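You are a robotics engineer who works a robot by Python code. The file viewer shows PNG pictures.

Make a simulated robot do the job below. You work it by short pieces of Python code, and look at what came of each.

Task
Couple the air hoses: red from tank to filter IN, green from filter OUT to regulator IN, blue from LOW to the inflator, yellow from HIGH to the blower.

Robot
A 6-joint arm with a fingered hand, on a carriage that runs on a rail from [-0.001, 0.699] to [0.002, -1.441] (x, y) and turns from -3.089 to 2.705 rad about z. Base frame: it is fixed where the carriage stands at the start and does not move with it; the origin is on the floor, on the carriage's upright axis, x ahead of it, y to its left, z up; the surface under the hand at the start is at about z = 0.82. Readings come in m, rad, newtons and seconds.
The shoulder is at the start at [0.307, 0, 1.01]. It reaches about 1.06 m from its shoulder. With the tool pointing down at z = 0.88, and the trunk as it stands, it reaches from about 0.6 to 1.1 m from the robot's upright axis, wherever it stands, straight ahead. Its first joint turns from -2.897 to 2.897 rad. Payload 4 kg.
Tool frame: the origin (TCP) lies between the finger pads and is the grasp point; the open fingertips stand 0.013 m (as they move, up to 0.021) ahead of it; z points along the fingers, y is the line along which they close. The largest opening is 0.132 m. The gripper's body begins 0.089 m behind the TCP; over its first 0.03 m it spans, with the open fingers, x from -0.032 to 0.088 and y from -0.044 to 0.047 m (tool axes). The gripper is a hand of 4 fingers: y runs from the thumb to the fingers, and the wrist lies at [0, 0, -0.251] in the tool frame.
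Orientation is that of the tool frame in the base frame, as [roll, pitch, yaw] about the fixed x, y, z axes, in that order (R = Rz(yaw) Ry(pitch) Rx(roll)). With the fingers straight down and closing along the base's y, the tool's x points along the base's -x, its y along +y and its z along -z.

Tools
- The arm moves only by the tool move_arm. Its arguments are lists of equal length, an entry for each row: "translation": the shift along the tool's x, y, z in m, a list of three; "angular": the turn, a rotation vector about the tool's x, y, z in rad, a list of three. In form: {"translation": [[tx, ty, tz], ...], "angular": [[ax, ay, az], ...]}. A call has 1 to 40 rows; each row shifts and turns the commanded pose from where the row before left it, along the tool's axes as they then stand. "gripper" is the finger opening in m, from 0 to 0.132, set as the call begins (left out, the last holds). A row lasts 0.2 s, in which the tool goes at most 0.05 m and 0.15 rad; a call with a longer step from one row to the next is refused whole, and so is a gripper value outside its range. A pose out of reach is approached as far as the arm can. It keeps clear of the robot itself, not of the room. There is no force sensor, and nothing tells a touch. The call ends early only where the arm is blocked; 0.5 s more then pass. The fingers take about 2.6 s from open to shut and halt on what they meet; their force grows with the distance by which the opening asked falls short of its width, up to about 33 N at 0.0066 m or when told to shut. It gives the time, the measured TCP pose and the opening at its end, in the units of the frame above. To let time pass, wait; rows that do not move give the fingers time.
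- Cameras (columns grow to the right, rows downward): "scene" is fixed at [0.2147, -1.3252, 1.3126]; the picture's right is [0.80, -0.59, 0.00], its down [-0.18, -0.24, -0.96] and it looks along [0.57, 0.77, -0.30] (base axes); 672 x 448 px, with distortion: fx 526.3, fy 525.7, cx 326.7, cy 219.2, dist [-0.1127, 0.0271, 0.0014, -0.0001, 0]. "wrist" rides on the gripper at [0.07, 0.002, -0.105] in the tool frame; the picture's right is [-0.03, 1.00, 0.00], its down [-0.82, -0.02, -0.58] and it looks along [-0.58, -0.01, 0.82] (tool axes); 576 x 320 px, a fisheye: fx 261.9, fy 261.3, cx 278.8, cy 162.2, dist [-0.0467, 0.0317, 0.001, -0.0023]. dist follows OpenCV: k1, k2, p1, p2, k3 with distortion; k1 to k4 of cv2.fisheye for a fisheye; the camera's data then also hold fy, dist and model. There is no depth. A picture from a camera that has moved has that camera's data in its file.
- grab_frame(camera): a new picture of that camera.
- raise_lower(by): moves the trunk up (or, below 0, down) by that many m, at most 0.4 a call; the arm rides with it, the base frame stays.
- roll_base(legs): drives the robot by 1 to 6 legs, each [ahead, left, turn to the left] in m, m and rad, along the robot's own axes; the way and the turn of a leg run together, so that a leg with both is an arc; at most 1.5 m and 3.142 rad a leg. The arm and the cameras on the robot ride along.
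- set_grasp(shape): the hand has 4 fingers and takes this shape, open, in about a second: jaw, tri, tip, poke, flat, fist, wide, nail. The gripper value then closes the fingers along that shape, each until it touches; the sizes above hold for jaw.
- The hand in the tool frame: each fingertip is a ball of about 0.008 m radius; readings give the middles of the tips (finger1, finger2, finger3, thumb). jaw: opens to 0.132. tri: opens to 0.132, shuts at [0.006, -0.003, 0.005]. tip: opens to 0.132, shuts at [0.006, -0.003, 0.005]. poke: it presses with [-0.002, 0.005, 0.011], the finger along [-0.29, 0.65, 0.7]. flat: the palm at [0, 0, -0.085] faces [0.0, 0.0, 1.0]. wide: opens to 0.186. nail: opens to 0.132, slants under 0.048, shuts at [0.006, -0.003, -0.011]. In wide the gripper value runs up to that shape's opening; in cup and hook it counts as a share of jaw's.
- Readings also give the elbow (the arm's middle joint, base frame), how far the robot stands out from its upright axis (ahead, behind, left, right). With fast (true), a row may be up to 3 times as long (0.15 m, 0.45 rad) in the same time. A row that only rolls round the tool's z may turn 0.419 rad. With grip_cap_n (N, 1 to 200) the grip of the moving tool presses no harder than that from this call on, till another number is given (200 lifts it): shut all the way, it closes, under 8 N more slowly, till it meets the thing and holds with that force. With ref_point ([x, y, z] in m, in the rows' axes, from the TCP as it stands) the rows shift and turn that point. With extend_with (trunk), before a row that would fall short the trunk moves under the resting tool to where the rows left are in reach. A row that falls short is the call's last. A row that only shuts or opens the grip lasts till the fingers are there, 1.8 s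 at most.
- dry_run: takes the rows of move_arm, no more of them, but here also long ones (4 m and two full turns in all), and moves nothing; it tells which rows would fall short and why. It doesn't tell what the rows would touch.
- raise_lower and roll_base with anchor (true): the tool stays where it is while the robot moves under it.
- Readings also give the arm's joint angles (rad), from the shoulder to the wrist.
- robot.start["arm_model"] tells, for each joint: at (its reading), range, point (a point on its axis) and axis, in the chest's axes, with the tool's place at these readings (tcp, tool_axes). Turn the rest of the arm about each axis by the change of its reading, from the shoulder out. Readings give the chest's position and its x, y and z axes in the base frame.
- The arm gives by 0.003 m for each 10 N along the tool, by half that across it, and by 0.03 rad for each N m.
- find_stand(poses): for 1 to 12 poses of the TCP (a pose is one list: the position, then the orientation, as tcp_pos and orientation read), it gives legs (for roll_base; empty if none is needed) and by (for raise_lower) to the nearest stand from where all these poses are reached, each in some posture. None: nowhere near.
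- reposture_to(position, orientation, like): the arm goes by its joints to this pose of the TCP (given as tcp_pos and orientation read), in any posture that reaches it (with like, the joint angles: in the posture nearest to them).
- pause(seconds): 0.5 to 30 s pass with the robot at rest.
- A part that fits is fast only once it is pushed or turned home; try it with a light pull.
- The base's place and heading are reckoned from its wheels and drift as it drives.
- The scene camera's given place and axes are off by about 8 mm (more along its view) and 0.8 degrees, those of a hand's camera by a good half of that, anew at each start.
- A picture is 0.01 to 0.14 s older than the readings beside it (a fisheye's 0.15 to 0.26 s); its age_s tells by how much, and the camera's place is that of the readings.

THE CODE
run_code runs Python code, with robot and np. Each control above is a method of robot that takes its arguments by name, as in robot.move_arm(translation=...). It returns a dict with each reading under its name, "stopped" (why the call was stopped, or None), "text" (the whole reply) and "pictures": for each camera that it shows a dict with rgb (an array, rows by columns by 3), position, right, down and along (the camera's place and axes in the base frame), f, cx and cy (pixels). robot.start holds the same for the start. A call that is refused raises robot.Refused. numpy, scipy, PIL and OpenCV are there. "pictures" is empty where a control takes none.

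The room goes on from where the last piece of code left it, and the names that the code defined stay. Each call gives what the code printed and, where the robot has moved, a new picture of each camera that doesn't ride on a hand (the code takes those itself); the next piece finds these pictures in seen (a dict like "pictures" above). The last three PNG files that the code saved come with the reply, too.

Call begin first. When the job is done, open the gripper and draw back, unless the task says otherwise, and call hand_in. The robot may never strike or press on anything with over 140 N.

Request:
begin()

```text
The code runs in /workdir/runs/start0.
clock: 0.0
tcp_pos: [0.6174, -0.4239, 1.2809]
orientation: [-3.142, -0.001, 3.141]
finger_gap: 0.1318
shape: jaw
fingertips: [[0.0183, 0.0742, 0.0047], [-0.018, 0.0735, 0.005], [-0.0178, -0.0741, 0.0053], [0.0181, -0.0739, 0.0053]]
joint angles: [0.941, 0.319, 0.0, 0.997, 0.0, 1.826, -2.512]
elbow: [0.4079, -0.1387, 1.4014]
trunk travel left (down, up): [-0.325, 0.303]
robot x, y, heading: [0.0017, 0.0027, 0.002]
stands out: [0.672, 0.3, 0.929, 1.671]
chest position: [0.3071, 0.0008, 1.0093]
chest axes: [[1.0, 0.0, 0.0], [0.0, 1.0, 0.0], [0.0, 0.0, 1.0]]
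at 0 s; pictures: scene
```

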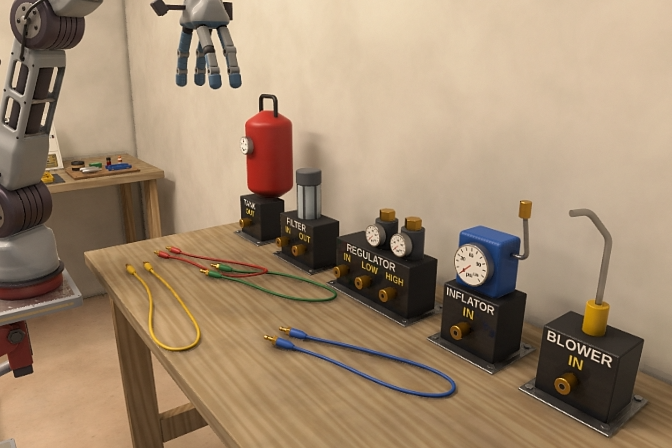

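```python
import numpy as np, cv2, json
from PIL import Image
s=robot.start
for k,v in s.items():
    if k!='pictures': print(k, v)
for k,v in s['pictures'].items():
    print(k,{a:b for a,b in v.items() if a!='rgb'})
r=robot.grab_frame(camera='wrist')
print(r.keys()); print(r['text'])
w=r['pictures']['wrist']
print({a:b for a,b in w.items() if a!='rgb'})
Image.fromarray(w['rgb']).resize((1152,640),Image.LANCZOS).save('w.png')
Image.fromarray(s['pictures']['scene']['rgb']).resize((1344,896),Image.LANCZOS).save('s.png')
import os; print(os.getcwd(), os.listdir('.'))
```

```text
stopped None
text clock: 0.0
tcp_pos: [0.6174, -0.4239, 1.2809]
orientation: [-3.142, -0.001, 3.141]
finger_gap: 0.1318
shape: jaw
fingertips: [[0.0183, 0.0742, 0.0047], [-0.018, 0.0735, 0.005], [-0.0178, -0.0741, 0.0053], [0.0181, -0.0739, 0.0053]]
joint angles: [0.941, 0.319, 0.0, 0.997, 0.0, 1.826, -2.512]
elbow: [0.4079, -0.1387, 1.4014]
trunk travel left (down, up): [-0.325, 0.303]
robot x, y, heading: [0.0017, 0.0027, 0.002]
stands out: [0.672, 0.3, 0.929, 1.671]
chest position: [0.3071, 0.0008, 1.0093]
chest axes: [[1.0, 0.0, 0.0], [0.0, 1.0, 0.0], [0.0, 0.0, 1.0]]
clock 0.0
tcp_pos [0.6174, -0.4239, 1.2809]
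orientation [-3.142, -0.001, 3.141]
finger_gap 0.1318
shape jaw
fingertips [[0.0183, 0.0742, 0.0047], [-0.018, 0.0735, 0.005], [-0.0178, -0.0741, 0.0053], [0.0181, -0.0739, 0.0053]]
joint angles [0.941, 0.319, 0.0, 0.997, 0.0, 1.826, -2.512]
elbow [0.4079, -0.1387, 1.4014]
trunk travel left (down, up) [-0.325, 0.303]
robot x, y, heading [0.0017, 0.0027, 0.002]
stands out [0.672, 0.3, 0.929, 1.671]
chest position [0.3071, 0.0008, 1.0093]
chest axes [[1.0, 0.0, 0.0], [0.0, 1.0, 0.0], [0.0, 0.0, 1.0]]
arm_model {'at': [0.94038, 0.31974, 0.0, 0.99641, 0.0, 1.82544, -2.51118], 'range': [[-2.86234, 2.86234], [-1.46608, 2.05949], [0.0, 0.0], [0.03491, 2.56563], [-2.86234, 2.86234], [-2.00713, 2.00713], [-3.00197, 3.00197]], 'point': [[0.0, 0.0, -0.1625], [0.0, 0.0, 0.0], [0.0236, -0.0323, 0.1208], [0.101, -0.1384, 0.3899], [0.1637, -0.2243, 0.459], [0.3095, -0.4242, 0.5234], [0.3095, -0.4242, 0.4534]], 'axis': [[0.0, 0.0, -1.0], [0.8078, 0.5895, 0.0], [0.0, 0.0, 0.0], [0.8078, 0.5895, 0.0], [0.5705, -0.7818, 0.2519], [0.8078, 0.5894, -0.0001], [-0.0001, 0.0, -1.0]], 'slides': [False, False, False, False, False, False, False], 'tcp': [0.3095, -0.4242, 0.272], 'tool_axes': [[-1.0, 0.0001, 0.0001], [0.0001, 1.0, 0.0], [-0.0001, 0.0, -1.0]]}
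scene {'position': array([ 0.2147, -1.3252,  1.3126]), 'right': array([ 0.8045, -0.5939,  0.    ]), 'down': array([-0.1756, -0.2378, -0.9553]), 'along': array([ 0.5674,  0.7686, -0.2956]), 'f': 526.3, 'cx': 326.7, 'cy': 219.2, 'fy': 525.7, 'dist': array([-1.127e-01,  2.710e-02,  1.400e-03, -1.000e-04,  0.000e+00]), 'model': 'radial', 'age_s': 0.104}
wrist {'position': array([ 0.5472, -0.4223,  1.3867]), 'right': array([2.560e-02, 9.997e-01, 1.000e-04]), 'down': array([ 0.8161, -0.0209,  0.5775]), 'along': array([ 0.5774, -0.0148, -0.8164]), 'f': 261.9, 'cx': 278.8, 'cy': 162.2, 'fy': 261.3, 'dist': array([-0.0467,  0.0317,  0.001 , -0.0023]), 'model': 'fisheye', 'age_s': 0.217}
dict_keys(['stopped', 'text', 'taken', 'pictures'])
taken
{'position': array([ 0.5472, -0.4223,  1.3867]), 'right': array([2.560e-02, 9.997e-01, 1.000e-04]), 'down': array([ 0.8161, -0.0209,  0.5775]), 'along': array([ 0.5774, -0.0148, -0.8164]), 'f': 261.9, 'cx': 278.8, 'cy': 162.2, 'fy': 261.3, 'dist': array([-0.0467,  0.0317,  0.001 , -0.0023]), 'model': 'fisheye', 'age_s': 0.217}
/workdir/runs/start0 ['now.json', '.link', '.new', '.mark', 's.png', 'w.png', '.shown', 'printed.txt', 'pics']
at 0 s; pictures: w.png, s.png
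```

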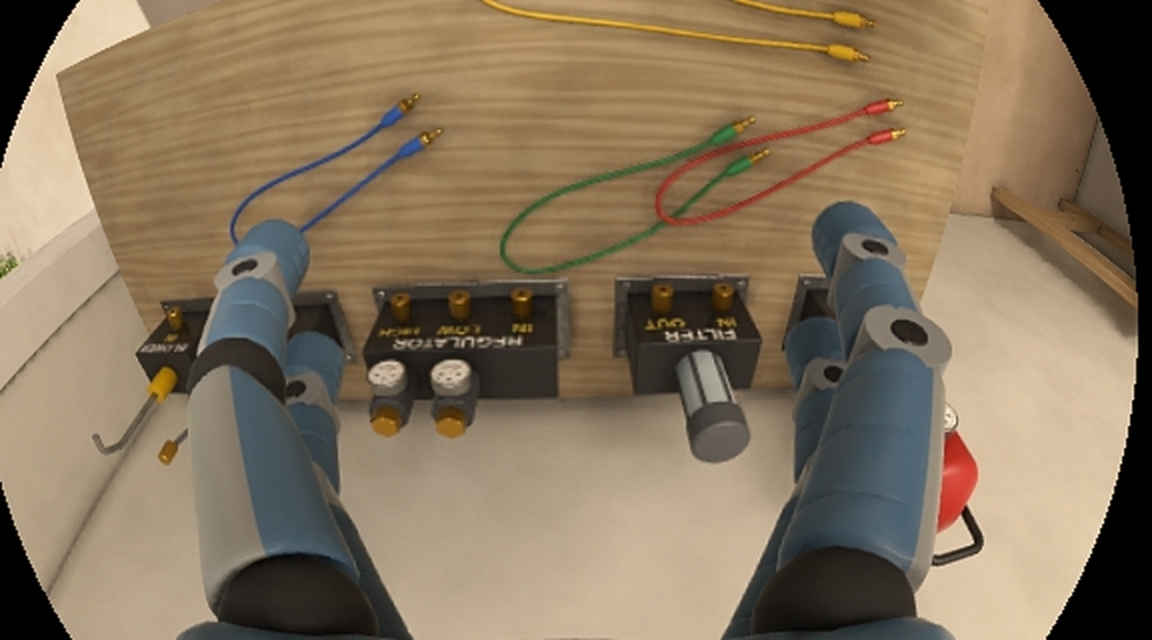

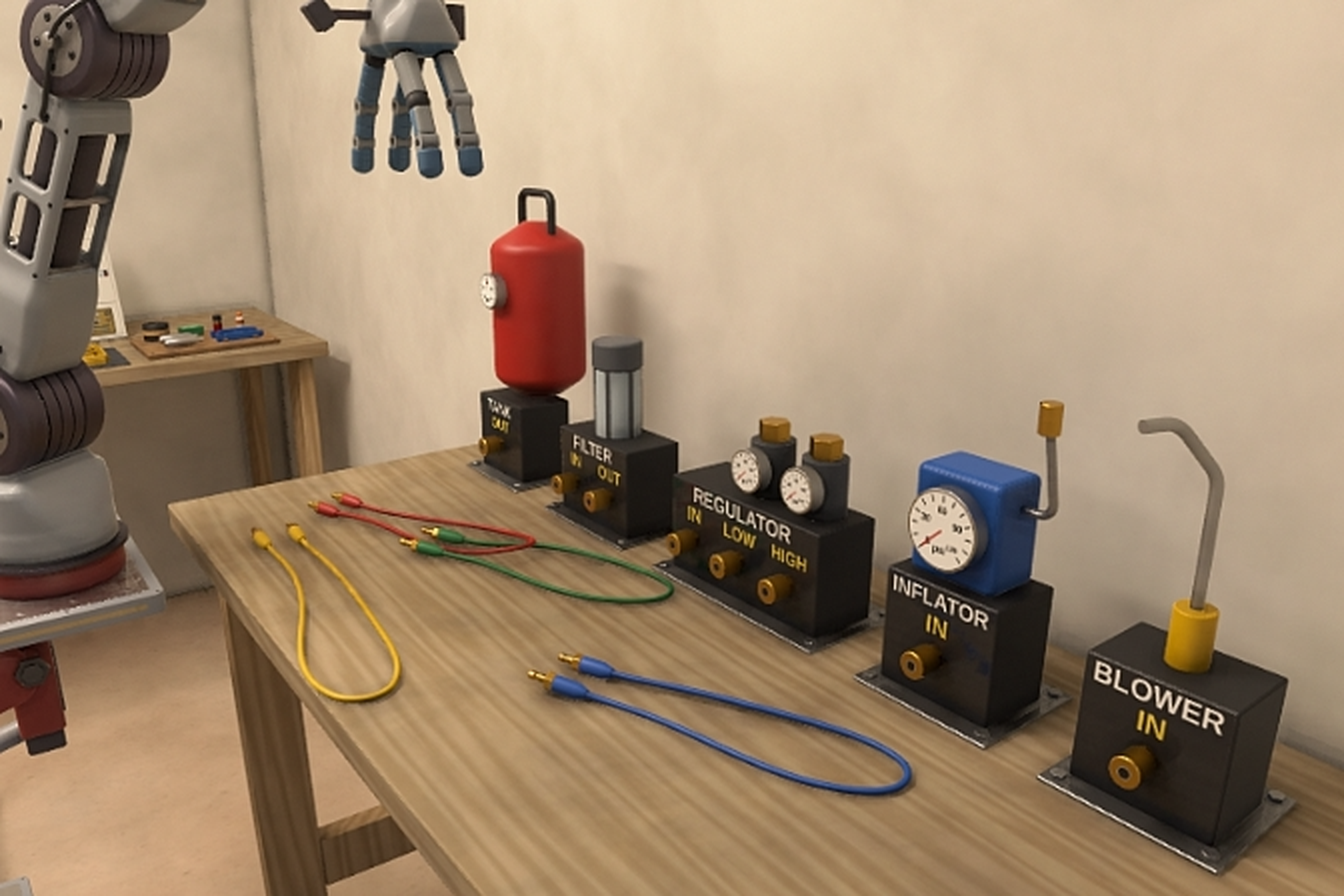

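```python
helpers = r'''
import numpy as np, cv2, json, pickle, time
from PIL import Image, ImageDraw
from scipy.spatial.transform import Rotation as Rot
np.set_printoptions(precision=4, suppress=True, linewidth=160)
def Kof(c): return np.array([[c['f'],0,c['cx']],[0,c['fy'],c['cy']],[0,0,1.]])
def Rof(c): return np.array([c['right'],c['down'],c['along']]).T   # cam->base
def ray(c,u,v):
    p=np.array([[[u,v]]],float)
    if c['model']=='fisheye': n=cv2.fisheye.undistortPoints(p,Kof(c),np.array(c['dist'],float))[0,0]
    else: n=cv2.undistortPointsIter(p,Kof(c),np.array(c['dist'],float),None,None,(3,50,1e-9))[0,0]
    d=Rof(c)@np.array([n[0],n[1],1.]); return np.array(c['position'],float), d/np.linalg.norm(d)
def proj(c,P):
    P=np.atleast_2d(np.array(P,float)); q=(P-c['position'])@Rof(c)
    if c['model']=='fisheye':
        r=np.hypot(q[:,0],q[:,1]); th=np.arctan2(r,q[:,2]); k=c['dist']
        td=th*(1+k[0]*th**2+k[1]*th**4+k[2]*th**6+k[3]*th**8); s=td/np.maximum(r,1e-12)
        o=np.stack([c['f']*q[:,0]*s+c['cx'],c['fy']*q[:,1]*s+c['cy']],1)
    else:
        o=cv2.projectPoints(q.reshape(-1,1,3),np.zeros(3),np.zeros(3),Kof(c),np.array(c['dist'],float))[0][:,0]
    return o if len(o)>1 else o[0]
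def onz(c,u,v,z):
    o,d=ray(c,u,v); return o+d*(z-o[2])/d[2]
def onx(c,u,v,x):
    o,d=ray(c,u,v); return o+d*(x-o[0])/d[0]
def tri(obs):
    A=np.zeros((3,3));b=np.zeros(3)
    rs=[ray(*o) for o in obs]
    for o,d in rs:
        M=np.eye(3)-np.outer(d,d);A+=M;b+=M@o
    p=np.linalg.solve(A,b)
    return p,np.array([np.linalg.norm(np.cross(p-o,d)) for o,d in rs])
def Rrpy(o): return Rot.from_euler('xyz',o).as_matrix()
def rpy(R): return Rot.from_matrix(R).as_euler('xyz')
def crop(c,u0,v0,u1,v1,s=4,name='c.png',grid=10,marks=None):
    im=Image.fromarray(c['rgb'] if isinstance(c,dict) else c).crop((u0,v0,u1,v1)).resize(((u1-u0)*s,(v1-v0)*s),Image.BICUBIC)
    d=ImageDraw.Draw(im)
    if grid:
        for u in range((u0//grid+1)*grid,u1,grid):
            x=(u-u0+.5)*s; d.line([(x,0),(x,6)],fill=(0,255,255)); d.text((x-8,7),str(u),fill=(0,255,255))
        for v in range((v0//grid+1)*grid,v1,grid):
            y=(v-v0+.5)*s; d.line([(0,y),(6,y)],fill=(0,255,255)); d.text((8,y-5),str(v),fill=(0,255,255))
    if marks is not None:
        for m in np.atleast_2d(marks):
            x=(m[0]-u0+.5)*s;y=(m[1]-v0+.5)*s
            d.line([(x-4,y),(x+4,y)],fill=(255,0,255));d.line([(x,y-4),(x,y+4)],fill=(255,0,255))
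    if name: im.save(name)
    return im
'''
open('helpers.py','w').write(helpers)
exec(helpers)
S0=s['pictures']['scene']; W0=w
def h(x): return (x+.5)/2-.5
pairs={'fIN':((557,485),(722,291)),'fOUT':((591,502),(662,292)),'rIN':((675,545),(521,296)),'LOW':((718,567),(459,297)),'HIGH':((766,592),(400,300)),'blower':((1124,772),(173,314)),
'blueA':((530,675),(418,96)),'blueB':((560,657),(441,131)),'greenA':((402,541),(753,119)),'greenB':((422,530),(768,152)),'redA':((309,504),(902,103)),'redB':((333,495),(905,132)),'yelB':((290,525),(868,57)),'yelA':((253,529),(873,24))}
for k,(a,b) in pairs.items():
    print(k,*tri([(S0,h(a[0]),h(a[1])),(W0,h(b[0]),h(b[1]))]))
```

```text
fIN [ 0.8723 -0.2289  0.8581] [0.0026 0.0026]
fOUT [ 0.8739 -0.3051  0.8573] [0.002 0.002]
rIN [ 0.8747 -0.4741  0.858 ] [0.0026 0.0026]
LOW [ 0.8736 -0.5493  0.8588] [0.0023 0.0023]
HIGH [ 0.874  -0.6245  0.8591] [0.0032 0.0032]
blower [ 0.8795 -1.0136  0.8594] [0.0047 0.0047]
blueA [ 0.6318 -0.5754  0.8243] [0.0039 0.0039]
blueB [ 0.6764 -0.5547  0.8193] [0.0037 0.0037]
greenA [ 0.6653 -0.2042  0.8218] [0.001 0.001]
greenB [ 0.7039 -0.1792  0.819 ] [0.0021 0.0021]
redA [0.621  0.0076 0.8144] [0.0004 0.0004]
redB [0.659  0.02   0.8154] [0. 0.]
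yelB [ 0.5724 -0.057   0.8164] [0.0011 0.0011]
yelA [ 0.5279 -0.0565  0.821 ] [0.0012 0.0012]
at 0 s; pictures: none, as the robot has not moved
```

```python
mh = r'''
ST={}
def upd(r):
    if 'tcp_pos' in r:
        ST['r']=r; ST['p']=np.array(r['tcp_pos'],float); ST['R']=Rrpy(r['orientation'])
    return r
def brief(r=None):
    r=r or ST['r']
    print('t',r['clock'],'p',r['tcp_pos'],'o',r['orientation'],'gap',r['finger_gap'],'stopped',r['stopped'],'q',r['joint angles'])
def Rdown(yaw=0.,tilt=0.):
    # yaw: heading of the tool's -x (camera's look direction); tilt>0: fingers lean to point forward (wrist back)
    R0=np.diag([-1.,1,-1])
    return Rot.from_euler('z',yaw).as_matrix()@Rot.from_euler('y',-tilt).as_matrix()@R0
def rows_to(p0,R0,p1,R1,step=0.04,astep=0.12,n=None):
    rv=Rot.from_matrix(R0.T@R1).as_rotvec()
    if n is None: n=max(1,int(np.ceil(np.linalg.norm(p1-p0)/step-1e-9)),int(np.ceil(np.linalg.norm(rv)/astep-1e-9)))
    T=[];A=[];R=R0.copy();dR=Rot.from_rotvec(rv/n).as_matrix()
    for i in range(n):
        T.append((R.T@((p1-p0)/n)).tolist());A.append((rv/n).tolist());R=R@dR
    return T,A
VIEWS=[]
def wpic(name=None,s=2):
    c=robot.grab_frame(camera='wrist')['pictures']['wrist']
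    c=dict(c); c['tp']=ST['p'].copy(); c['tR']=ST['R'].copy(); c['tips']=np.array(ST['r']['fingertips']); c['base']=list(ST['r']['robot x, y, heading'])
    VIEWS.append(c); c['id']=len(VIEWS)-1
    if name: Image.fromarray(c['rgb']).resize((576*s,320*s),Image.LANCZOS).save(name)
    return c
def spic(name=None,s=2):
    c=robot.grab_frame(camera='scene')['pictures']['scene']
    if name: Image.fromarray(c['rgb']).resize((672*s,448*s),Image.LANCZOS).save(name)
    return c
'''
open('mh.py','w').write(mh); exec(mh)
upd(robot.start)
ims=[]
for sh in ['tri','tip','nail','jaw']:
    r=upd(robot.set_grasp(shape=sh)); print(sh,r['fingertips'],r['finger_gap'])
    r=upd(robot.move_arm(translation=[[0,0,0]],angular=[[0,0,0]],gripper=0.03))
    r=upd(robot.pause(seconds=1.0))
    print(' .03',r['fingertips'],r['finger_gap'])
    r=upd(robot.move_arm(translation=[[0,0,0]],angular=[[0,0,0]],gripper=0.014))
    r=upd(robot.pause(seconds=.5))
    print(' .014',r['fingertips'],r['finger_gap'])
    c=wpic(); sc=spic()
    a=Image.fromarray(c['rgb']); b=Image.fromarray(sc['rgb']).crop((140,0,260,107)).resize((360,320),Image.LANCZOS)
    im=Image.new('RGB',(936,320)); im.paste(a,(0,0)); im.paste(b,(576,0)); ims.append(im)
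im=Image.new('RGB',(936,1280))
for i,a in enumerate(ims): im.paste(a,(0,320*i))
im.save('shapes.png'); print(r['text']); print(r.keys())
```

```text
tri [[0.0183, 0.0742, 0.0047], [-0.018, 0.0735, 0.005], [-0.0178, -0.0741, 0.0053], [0.0181, -0.0739, 0.0053]] 0.1318
 .03 [[0.0185, 0.0235, 0.0049], [-0.0181, 0.0231, 0.005], [-0.0179, -0.0229, 0.0049], [0.0186, -0.0227, 0.006]] 0.03
 .014 [[0.0179, 0.0141, 0.0047], [-0.0176, 0.0138, 0.0044], [-0.0177, -0.014, 0.0044], [0.0177, -0.015, 0.0053]] 0.0134
tip [[0.0181, 0.0717, 0.006], [-0.0179, 0.073, 0.0051], [-0.0181, -0.0727, 0.0054], [0.0185, -0.0736, 0.0049]] 0.1213
 .03 [[0.0182, 0.0222, 0.0056], [-0.0175, 0.022, 0.0049], [-0.0178, -0.0221, 0.005], [0.0185, -0.023, 0.0049]] 0.0296
 .014 [[0.0185, 0.0142, 0.0053], [-0.0184, 0.0151, 0.0053], [-0.0183, -0.0151, 0.0049], [0.0178, -0.0145, 0.0053]] 0.0154
nail [[0.0176, 0.0708, 0.0059], [-0.018, 0.0733, 0.0063], [-0.0179, -0.0729, 0.0062], [0.0182, -0.0715, 0.0062]] 0.1224
 .03 [[0.0178, 0.0226, -0.0108], [-0.0181, 0.024, -0.0105], [-0.0178, -0.0229, -0.0105], [0.0183, -0.0229, -0.0113]] 0.0299
 .014 [[0.0176, 0.0153, -0.011], [-0.0174, 0.0149, -0.0112], [-0.0179, -0.0145, -0.0114], [0.018, -0.0156, -0.0105]] 0.0141
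jaw [[0.0184, 0.0708, 0.0062], [-0.0171, 0.0713, 0.0062], [-0.0181, -0.0704, 0.0063], [0.0184, -0.073, 0.0065]] 0.125
 .03 [[0.018, 0.0215, 0.005], [-0.0184, 0.0232, 0.0053], [-0.0185, -0.0231, 0.0046], [0.0171, -0.0227, 0.0043]] 0.0305
 .014 [[0.0179, 0.015, 0.0061], [-0.0192, 0.0161, 0.0061], [-0.0183, -0.0151, 0.0057], [0.0182, -0.0149, 0.0049]] 0.0131
clock: 24.8
tcp_pos: [0.6174, -0.4239, 1.2809]
orientation: [-3.142, -0.001, 3.141]
finger_gap: 0.0131
shape: jaw
fingertips: [[0.0179, 0.015, 0.0061], [-0.0192, 0.0161, 0.0061], [-0.0183, -0.0151, 0.0057], [0.0182, -0.0149, 0.0049]]
joint angles: [0.941, 0.319, 0.0, 0.997, 0.0, 1.826, -2.512]
elbow: [0.4079, -0.1387, 1.4014]
trunk travel left (down, up): [-0.325, 0.303]
robot x, y, heading: [0.0017, 0.0027, 0.002]
stands out: [0.672, 0.3, 0.929, 1.671]
chest position: [0.3071, 0.0008, 1.0093]
chest axes: [[1.0, 0.0, 0.0], [0.0, 1.0, 0.0], [0.0, 0.0, 1.0]]
dict_keys(['stopped', 'text', 'clock', 'tcp_pos', 'orientation', 'finger_gap', 'shape', 'fingertips', 'joint angles', 'elbow', 'trunk travel left (down, up)', 'robot x, y, heading', 'stands out', 'chest position', 'chest axes', 'pictures'])
at 25 s; pictures: scene, shapes.png
```

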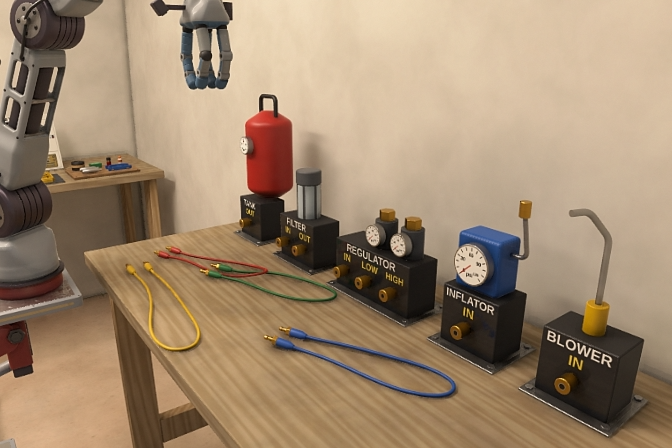

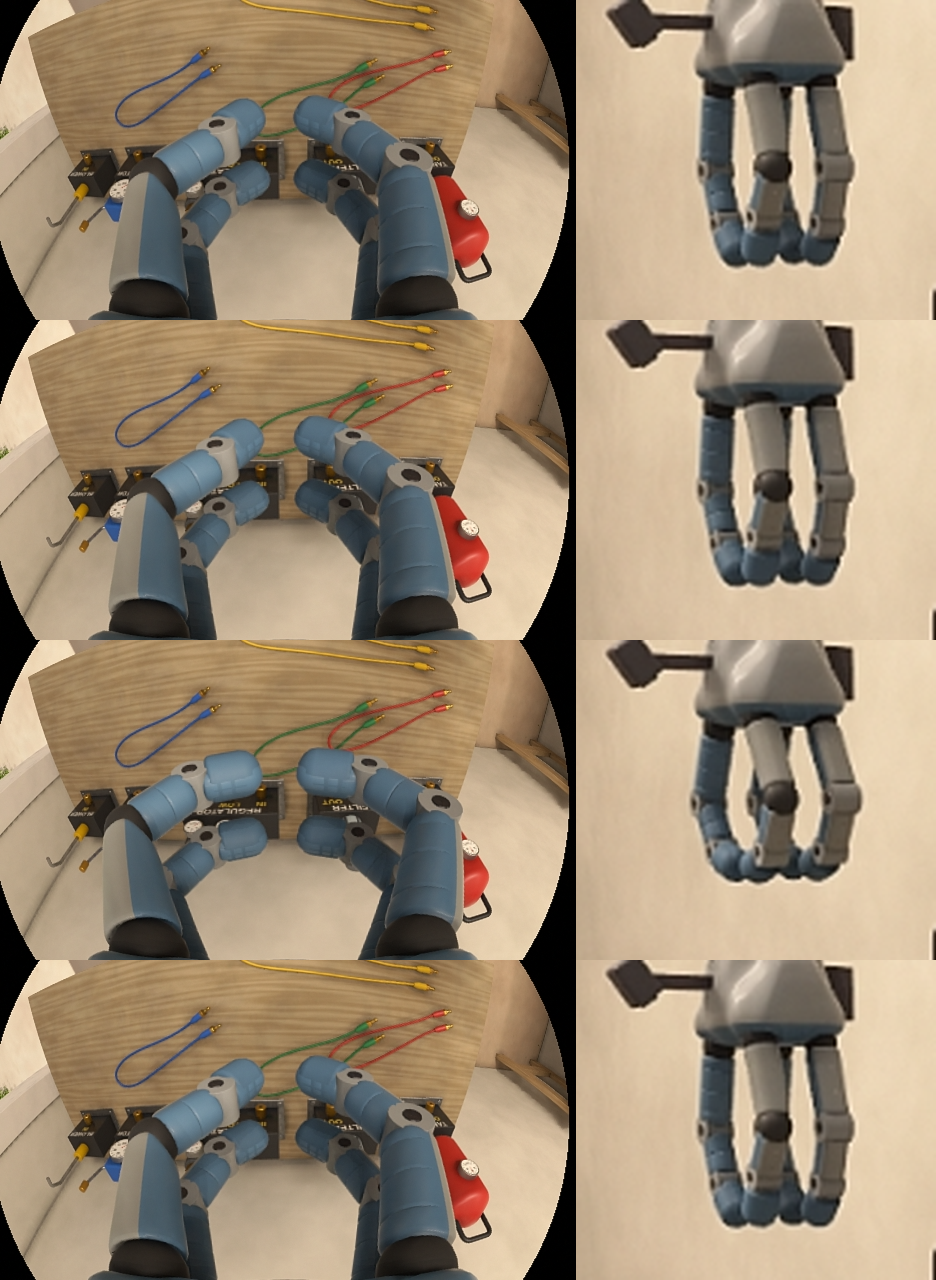

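```python
mh2 = r'''
def sync():
    ST['cp']=ST['p'].copy(); ST['cR']=ST['R'].copy()
def goto(p,R=None,step=0.04,astep=0.12,n=None,quiet=False,frm='meas',**kw):
    p=np.array(p,float)
    p0,R0=(ST['p'],ST['R']) if frm=='meas' else (ST['cp'],ST['cR'])
    if R is None: R=ST['cR']
    T,A=rows_to(p0,R0,p,R,step,astep,n)
    for i in range(0,len(T),40):
        r=upd(robot.move_arm(translation=T[i:i+40],angular=A[i:i+40],**kw))
        if r['stopped']: break
    ST['cp']=p.copy();ST['cR']=R.copy()
    e=ST['p']-p; ea=Rot.from_matrix(ST['R']@R.T).as_rotvec()
    if not quiet or r['stopped']: print('t',r['clock'],'p',ST['p'],'err mm',np.round(e*1e3,1),'aerr',np.round(ea,3),'gap',r['finger_gap'],'stop',r['stopped'])
    return r
def dry(p,R,p0=None,R0=None):
    T,A=rows_to(ST['p'],ST['R'],np.array(p,float),R)
    return robot.dry_run(translation=T[:40],angular=A[:40])['text']
def grip(g,wait=0.5,**kw):
    r=upd(robot.move_arm(translation=[[0,0,0]],angular=[[0,0,0]],gripper=g,**kw))
    if wait: r=upd(robot.pause(seconds=wait))
    print('gap',r['finger_gap'],r['fingertips'])
    return r
'''
open('mh2.py','w').write(mh2); exec(mh2)
sync()
grip(0.132)
print(dry([0.68,-0.25,1.05],Rdown()))
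r=goto([0.68,-0.25,1.05],Rdown()); print(r['text']); print(r['pictures'].keys())
c=wpic('w1.png')
print(dry([0.66,-0.05,0.95],Rdown()))
```

```text
gap 0.1313 [[0.0177, 0.0738, 0.0051], [-0.0182, 0.0742, 0.0061], [-0.0181, -0.0742, 0.0059], [0.018, -0.0745, 0.0044]]
every row is in reach
fingertips at the last pose, as now bent (base frame): [[0.661, -0.177, 1.046], [0.697, -0.177, 1.045], [0.697, -0.325, 1.045], [0.661, -0.325, 1.046]]
t 29.8 p [ 0.6777 -0.2506  1.0504] err mm [-2.3 -0.6  0.4] aerr [-0.002  0.002 -0.001] gap 0.1313 stop None
clock: 29.8
tcp_pos: [0.6777, -0.2506, 1.0504]
orientation: [-3.14, -0.002, 3.141]
finger_gap: 0.1313
shape: jaw
fingertips: [[0.0177, 0.0738, 0.0051], [-0.0182, 0.0742, 0.0061], [-0.0181, -0.0742, 0.0059], [0.018, -0.0745, 0.0044]]
joint angles: [0.595, 0.122, 0.0, 1.894, -0.002, 1.127, -2.164]
elbow: [0.3816, -0.0516, 1.4257]
joints allow a turn about the tool's z of: [5.061, -0.698]
trunk travel left (down, up): [-0.325, 0.303]
robot x, y, heading: [0.0017, 0.0027, 0.002]
stands out: [0.737, 0.3, 0.929, 1.671]
chest position: [0.3071, 0.0008, 1.0093]
chest axes: [[1.0, 0.0, 0.0], [0.0, 1.0, 0.0], [0.0, 0.0, 1.0]]
dict_keys([])
every row is in reach
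fingertips at the last pose, as now bent (base frame): [[0.644, 0.024, 0.946], [0.68, 0.024, 0.945], [0.68, -0.124, 0.945], [0.644, -0.124, 0.946]]
at 30 s; pictures: scene, w1.png
```

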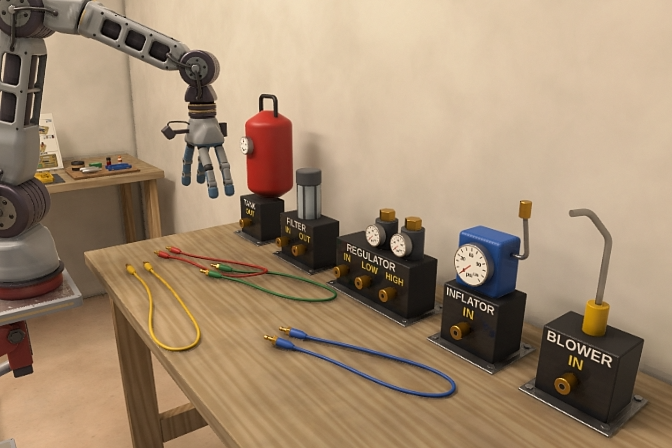

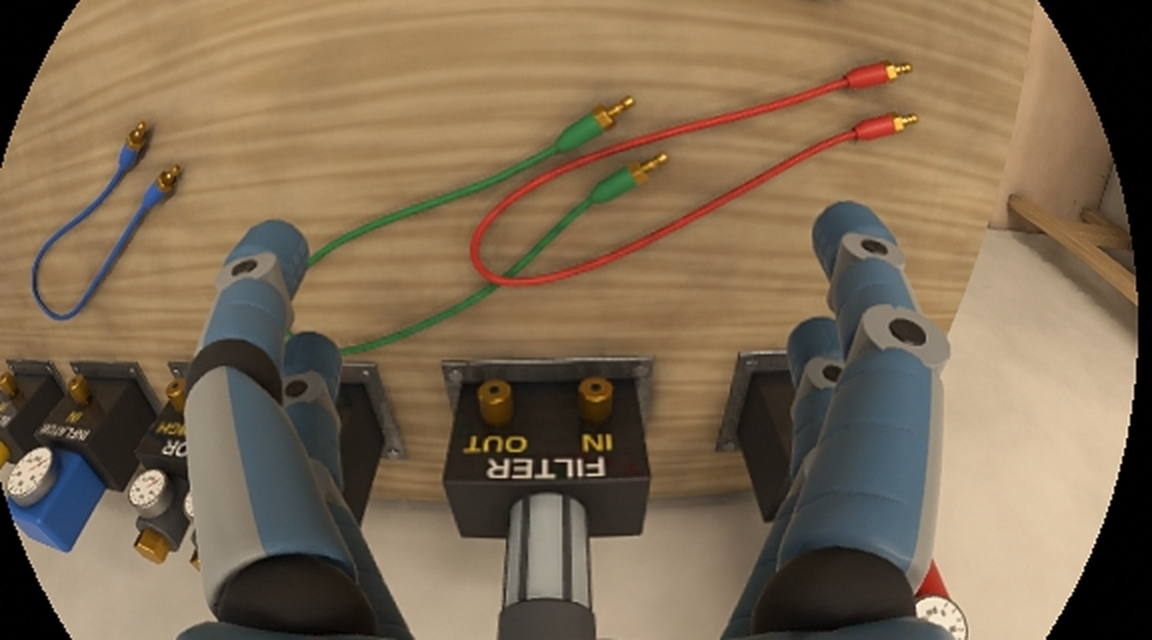

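```python
r=goto([0.68,-0.05,1.05],Rdown())
r=upd(robot.roll_base(legs=[[0,-0.4,0]])); print(r['text']); sync()
```

```text
t 31.4 p [ 0.6807 -0.0506  1.0532] err mm [ 0.7 -0.6  3.2] aerr [-0.004 -0.     0.001] gap 0.1313 stop None
clock: 34.0
tcp_pos: [0.6816, -0.449, 1.0531]
orientation: [3.141, 0.0, -3.134]
finger_gap: 0.1313
shape: jaw
fingertips: [[0.0177, 0.0738, 0.0051], [-0.0182, 0.0742, 0.0061], [-0.0181, -0.0742, 0.0059], [0.018, -0.0745, 0.0044]]
joint angles: [0.134, -0.042, 0.0, 2.075, 0.0, 1.108, -1.705]
elbow: [0.3298, -0.4042, 1.4362]
trunk travel left (down, up): [-0.325, 0.303]
robot x, y, heading: [-0.0002, -0.4011, 0.009]
stands out: [0.73, 0.3, 1.332, 1.27]
chest position: [0.3078, -0.4005, 1.0102]
chest axes: [[1.0, 0.0057, 0.0], [-0.0057, 1.0, 0.0], [0.0, 0.0, 1.0]]
at 34 s; pictures: scene
```

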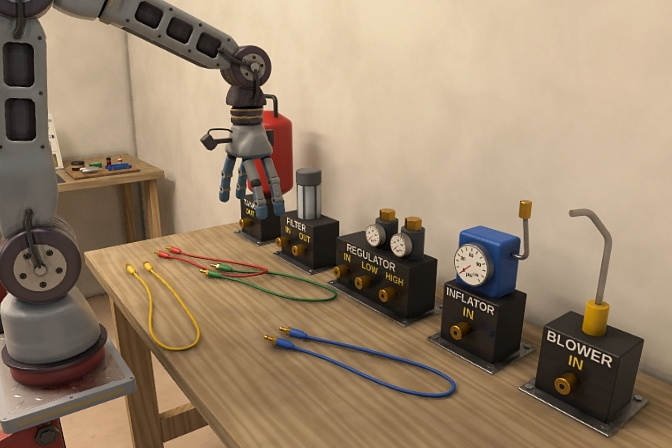

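```python
def look(p,R,name=None,wait=0.5):
    goto(p,R,quiet=True)
    if np.linalg.norm(ST['p']-np.array(p))>0.0015: goto(p,R,quiet=True)
    upd(robot.pause(seconds=wait))
    c=wpic(name); print('view',c['id'],ST['p'],np.round(rpy(ST['R']),3),ST['r']['joint angles'],ST['r']['chest position'])
    return c
def sheet(cs,name='sheet.png',cols=2,s=1):
    n=len(cs); rows=(n+cols-1)//cols
    im=Image.new('RGB',(576*cols*s,320*rows*s))
    for i,c in enumerate(cs):
        a=Image.fromarray(c['rgb']).resize((576*s,320*s),Image.LANCZOS); ImageDraw.Draw(a).text((5,5),str(c['id']),fill=(0,255,255))
        im.paste(a,(576*s*(i%cols),320*s*(i//cols)))
    im.save(name)
cs=[]
cs.append(look([0.72,-0.27,0.98],Rdown()))
cs.append(look([0.78,-0.27,0.90],Rdown()))
cs.append(look([0.76,-0.33,0.92],Rdown(0.5)))
cs.append(look([0.76,-0.20,0.92],Rdown(-0.5)))
cs.append(look([0.74,-0.15,0.92],Rdown(0,0.3)))
cs.append(look([0.78,-0.06,0.90],Rdown(0,0)))
sheet(cs)
```

```text
view 5 [ 0.7203 -0.2698  0.9801] [-3.141  0.003  3.138] [-0.302, 0.155, 0.0, 2.053, -0.002, 0.93, -1.258] [0.3085, -0.4018, 1.0097]
view 6 [ 0.7797 -0.269   0.8995] [-3.141 -0.001  3.14 ] [-0.267, 0.38, 0.0, 1.977, 0.0, 0.785, -1.295] [0.3085, -0.4018, 1.0097]
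view 7 [ 0.7603 -0.3309  0.9197] [-3.141 -0.005 -2.64 ] [-0.147, 0.293, 0.0, 2.049, -0.002, 0.801, -1.92] [0.3085, -0.4018, 1.0097]
view 8 [ 0.7596 -0.2     0.9212] [-3.141 -0.001  2.642] [-0.414, 0.36, 0.0, 1.941, 0.0, 0.84, -0.651] [0.3085, -0.4018, 1.0097]
view 9 [ 0.7399 -0.1508  0.9197] [3.134 0.304 3.14 ] [-0.604, 0.267, 0.0, 2.129, -0.339, 0.517, -0.686] [0.3085, -0.4018, 1.0097]
view 10 [ 0.7803 -0.0593  0.9019] [3.138 0.003 3.14 ] [-0.62, 0.555, 0.0, 1.667, 0.0, 0.913, -0.946] [0.3085, -0.4018, 1.0097]
at 46 s; pictures: scene, sheet.png
```

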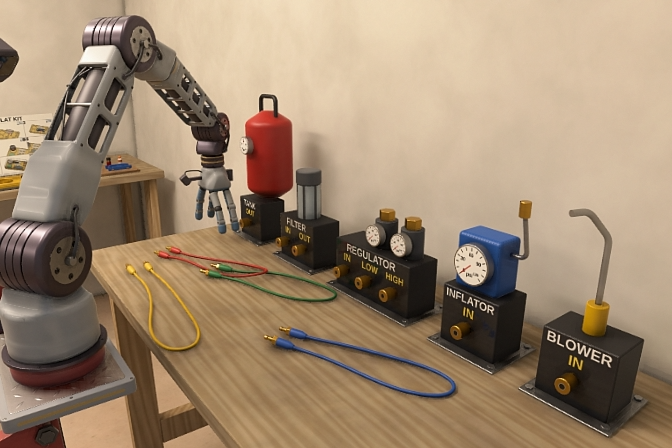

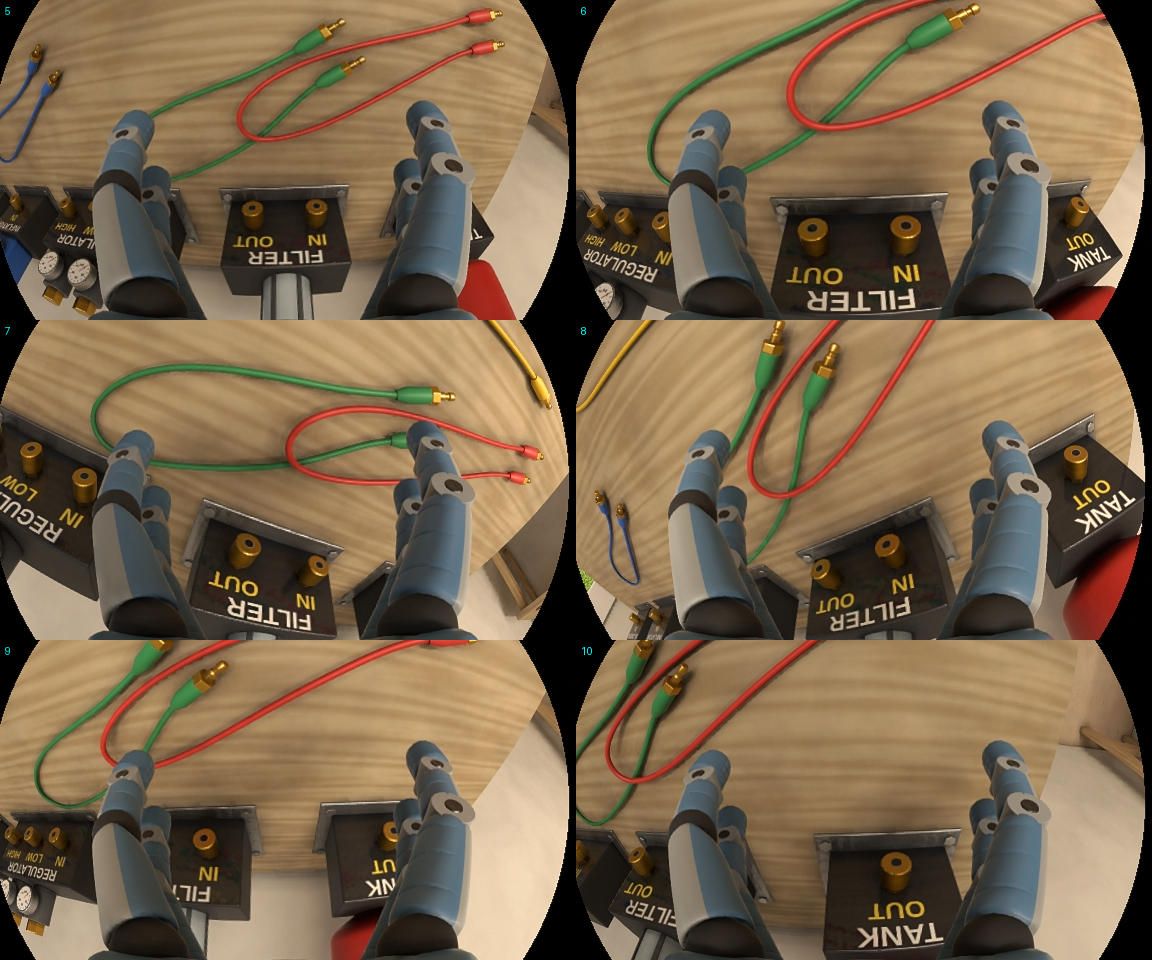

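```python
cs=[]
look([0.70,-0.03,0.93],Rdown(0.6))
cs.append(VIEWS[-1])
cs.append(look([0.66,-0.03,0.90],Rdown(1.75)))
cs.append(look([0.62,-0.01,0.87],Rdown(1.75)))
cs.append(look([0.64,-0.02,0.87],Rdown(0.3)))
sheet(cs)
crop(VIEWS[6],200,180,380,290,s=6,name='c1.png')
```

```text
view 11 [ 0.7016 -0.0293  0.931 ] [ 3.14  -0.006 -2.537] [-0.75, 0.442, 0.0, 1.773, 0.003, 0.932, -1.421] [0.3085, -0.4018, 1.0097]
view 12 [ 0.6594 -0.0298  0.8996] [ 3.14   0.002 -1.399] [-0.806, 0.422, 0.0, 1.906, 0.002, 0.812, -2.503] [0.3085, -0.4018, 1.0097]
view 13 [ 0.6202 -0.0109  0.8697] [-3.141  0.001 -1.391] [-0.892, 0.447, 0.0, 1.969, 0.002, 0.724, -2.426] [0.3085, -0.4018, 1.0097]
view 14 [ 0.6393 -0.0194  0.8702] [ 3.14   0.003 -2.844] [-0.852, 0.457, 0.0, 1.95, -0.002, 0.733, -1.011] [0.3085, -0.4018, 1.0097]
at 57 s; pictures: scene, sheet.png, c1.png
```

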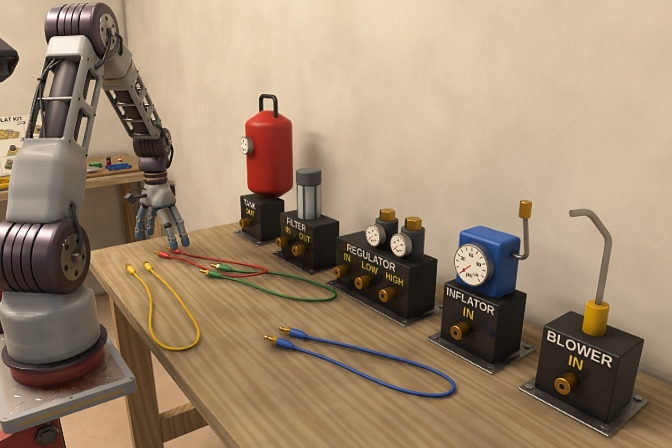

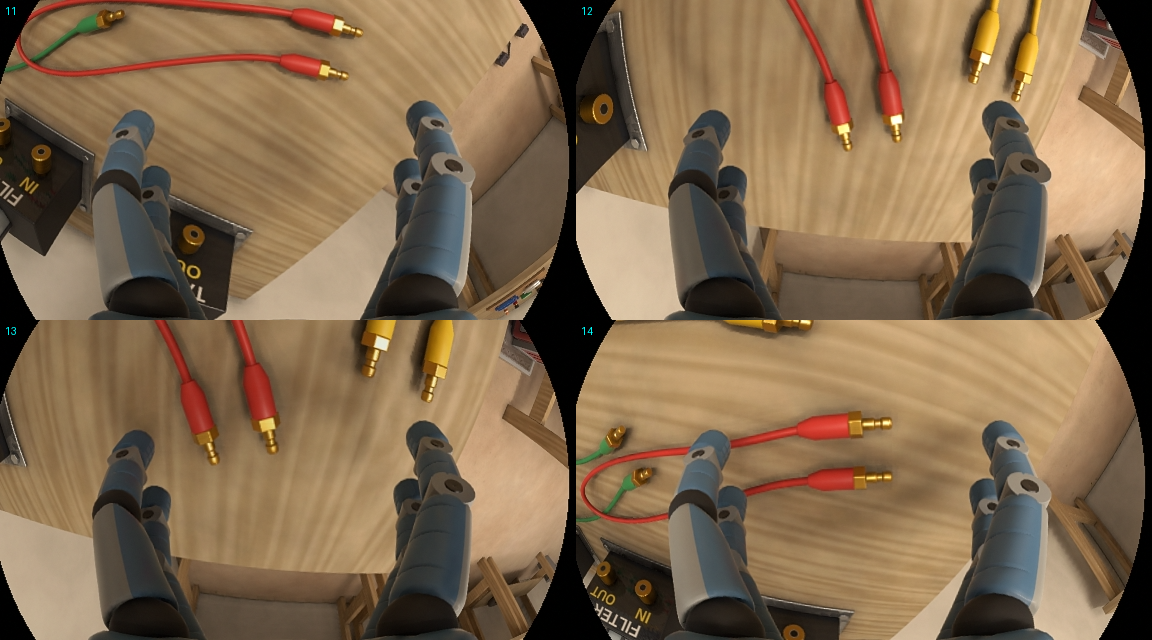

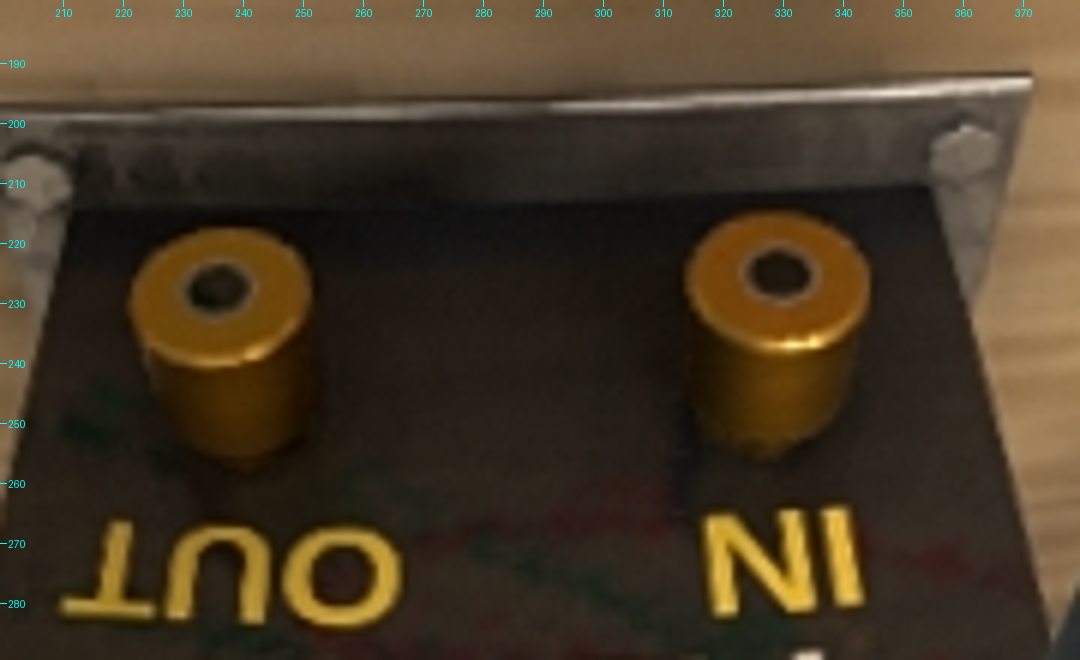

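```python
crop(VIEWS[14],200,75,340,185,s=8,name='c1.png')
crop(VIEWS[13],160,25,300,155,s=7,name='c2.png')
SOCK={'tank':[0.873,-0.06,0.858],'fIN':[0.8723,-0.2289,0.858],'fOUT':[0.8739,-0.3051,0.858],'rIN':[0.8747,-0.4741,0.858],'LOW':[0.8736,-0.5493,0.858],'HIGH':[0.874,-0.6245,0.858]}
def hole(c,uv,rad=9):
    # dark blob inside brass ring near uv
    im=c['rgb'].astype(float); u0,v0=int(round(uv[0])),int(round(uv[1]))
    R_=rad+14
    if u0-R_<0 or v0-R_<0 or u0+R_>=im.shape[1] or v0+R_>=im.shape[0]: return None
    sub=im[v0-R_:v0+R_+1,u0-R_:u0+R_+1]; S=4
    sub=cv2.resize(sub,None,fx=S,fy=S,interpolation=cv2.INTER_CUBIC)
    br=sub[...,0]-sub[...,2]
    best=None
    m=(br>60)&(sub[...,2]<0.45*sub[...,0])
    n,lab,st,cen=cv2.connectedComponentsWithStats((~m).astype(np.uint8),connectivity=4)
    for i in range(1,n):
        x,y,w_,h_,a=st[i]
        if x==0 or y==0 or x+w_==sub.shape[1] or y+h_==sub.shape[0] or a<6*S*S: continue
        if sub[lab==i][:,0].min()>75: continue
        p=(cen[i]+.5)/S-.5+[u0-R_,v0-R_]
        d=np.linalg.norm(p-uv)
        if d<rad and (best is None or d<best[1]): best=(p,d,a/S/S)
    return best
OBS=[]
tiles=[]
for c in VIEWS[5:]:
    for k,P in SOCK.items():
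        uv=proj(c,P); b=hole(c,uv,12)
        if b is not None:
            OBS.append((c['id'],k,b[0])); print(c['id'],k,b[0],b[0]-uv,b[2])
            u,v=np.round(b[0]).astype(int)
            t=crop(c,u-15,v-15,u+15,v+15,s=5,name=None,grid=0,marks=b[0]); ImageDraw.Draw(t).text((2,2),f"{c['id']} {k}",fill=(0,255,255)); tiles.append(t)
def tile(tiles,name,cols=8):
    w_,h_=tiles[0].size; im=Image.new('RGB',(w_*min(cols,len(tiles)),h_*((len(tiles)+cols-1)//cols)))
    for i,t in enumerate(tiles): im.paste(t,(w_*(i%cols),h_*(i//cols)))
    im.save(name)
tile(tiles,'t.png')
```

```text
5 fIN [316.003  205.4447] [-1.0145  2.5816] 41.5
5 fOUT [251.6643 207.3183] [-2.7156  2.046 ] 44.9375
5 HIGH [ 63.7978 201.2572] [-2.8653  2.5777] 11.9375
6 fIN [329.5801 225.2338] [0.1226 7.4832] 90.0625
6 fOUT [235.8096 227.7911] [-3.9571  6.8182] 95.5
6 rIN [ 84.0447 218.909 ] [-5.692   5.6703] 32.125
6 LOW [ 44.752  213.7871] [-4.9404  5.8277] 16.0
7 fIN [319.0439 244.4614] [2.8197 3.8542] 44.6875
7 fOUT [248.519  222.9921] [1.0336 3.6541] 74.4375
7 rIN [ 84.0465 155.4786] [-4.2195  2.8818] 58.6875
7 LOW [ 30.4881 128.0173] [-5.7531  3.3954] 38.0
8 fIN [309.7221 223.8908] [-4.7022  6.3556] 64.375
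8 fOUT [242.9317 247.7861] [-5.8284  5.1874] 47.4375
9 fIN [203.2114 197.8342] [-1.9939  5.5403] 53.1875
9 rIN [ 53.1926 193.9076] [-2.6753  4.3739] 12.9375
10 fOUT [ 59.5395 213.2679] [-6.2869  4.2973] 28.3125
11 fIN [ 40.6348 151.1672] [-5.5258  3.8496] 41.5
14 fIN [ 66.2929 267.0286] [-2.2203  6.4186] 33.875
14 fOUT [ 26.55   247.8125] [-2.7929  5.5625] 22.5
at 57 s; pictures: c1.png, c2.png, t.png
```

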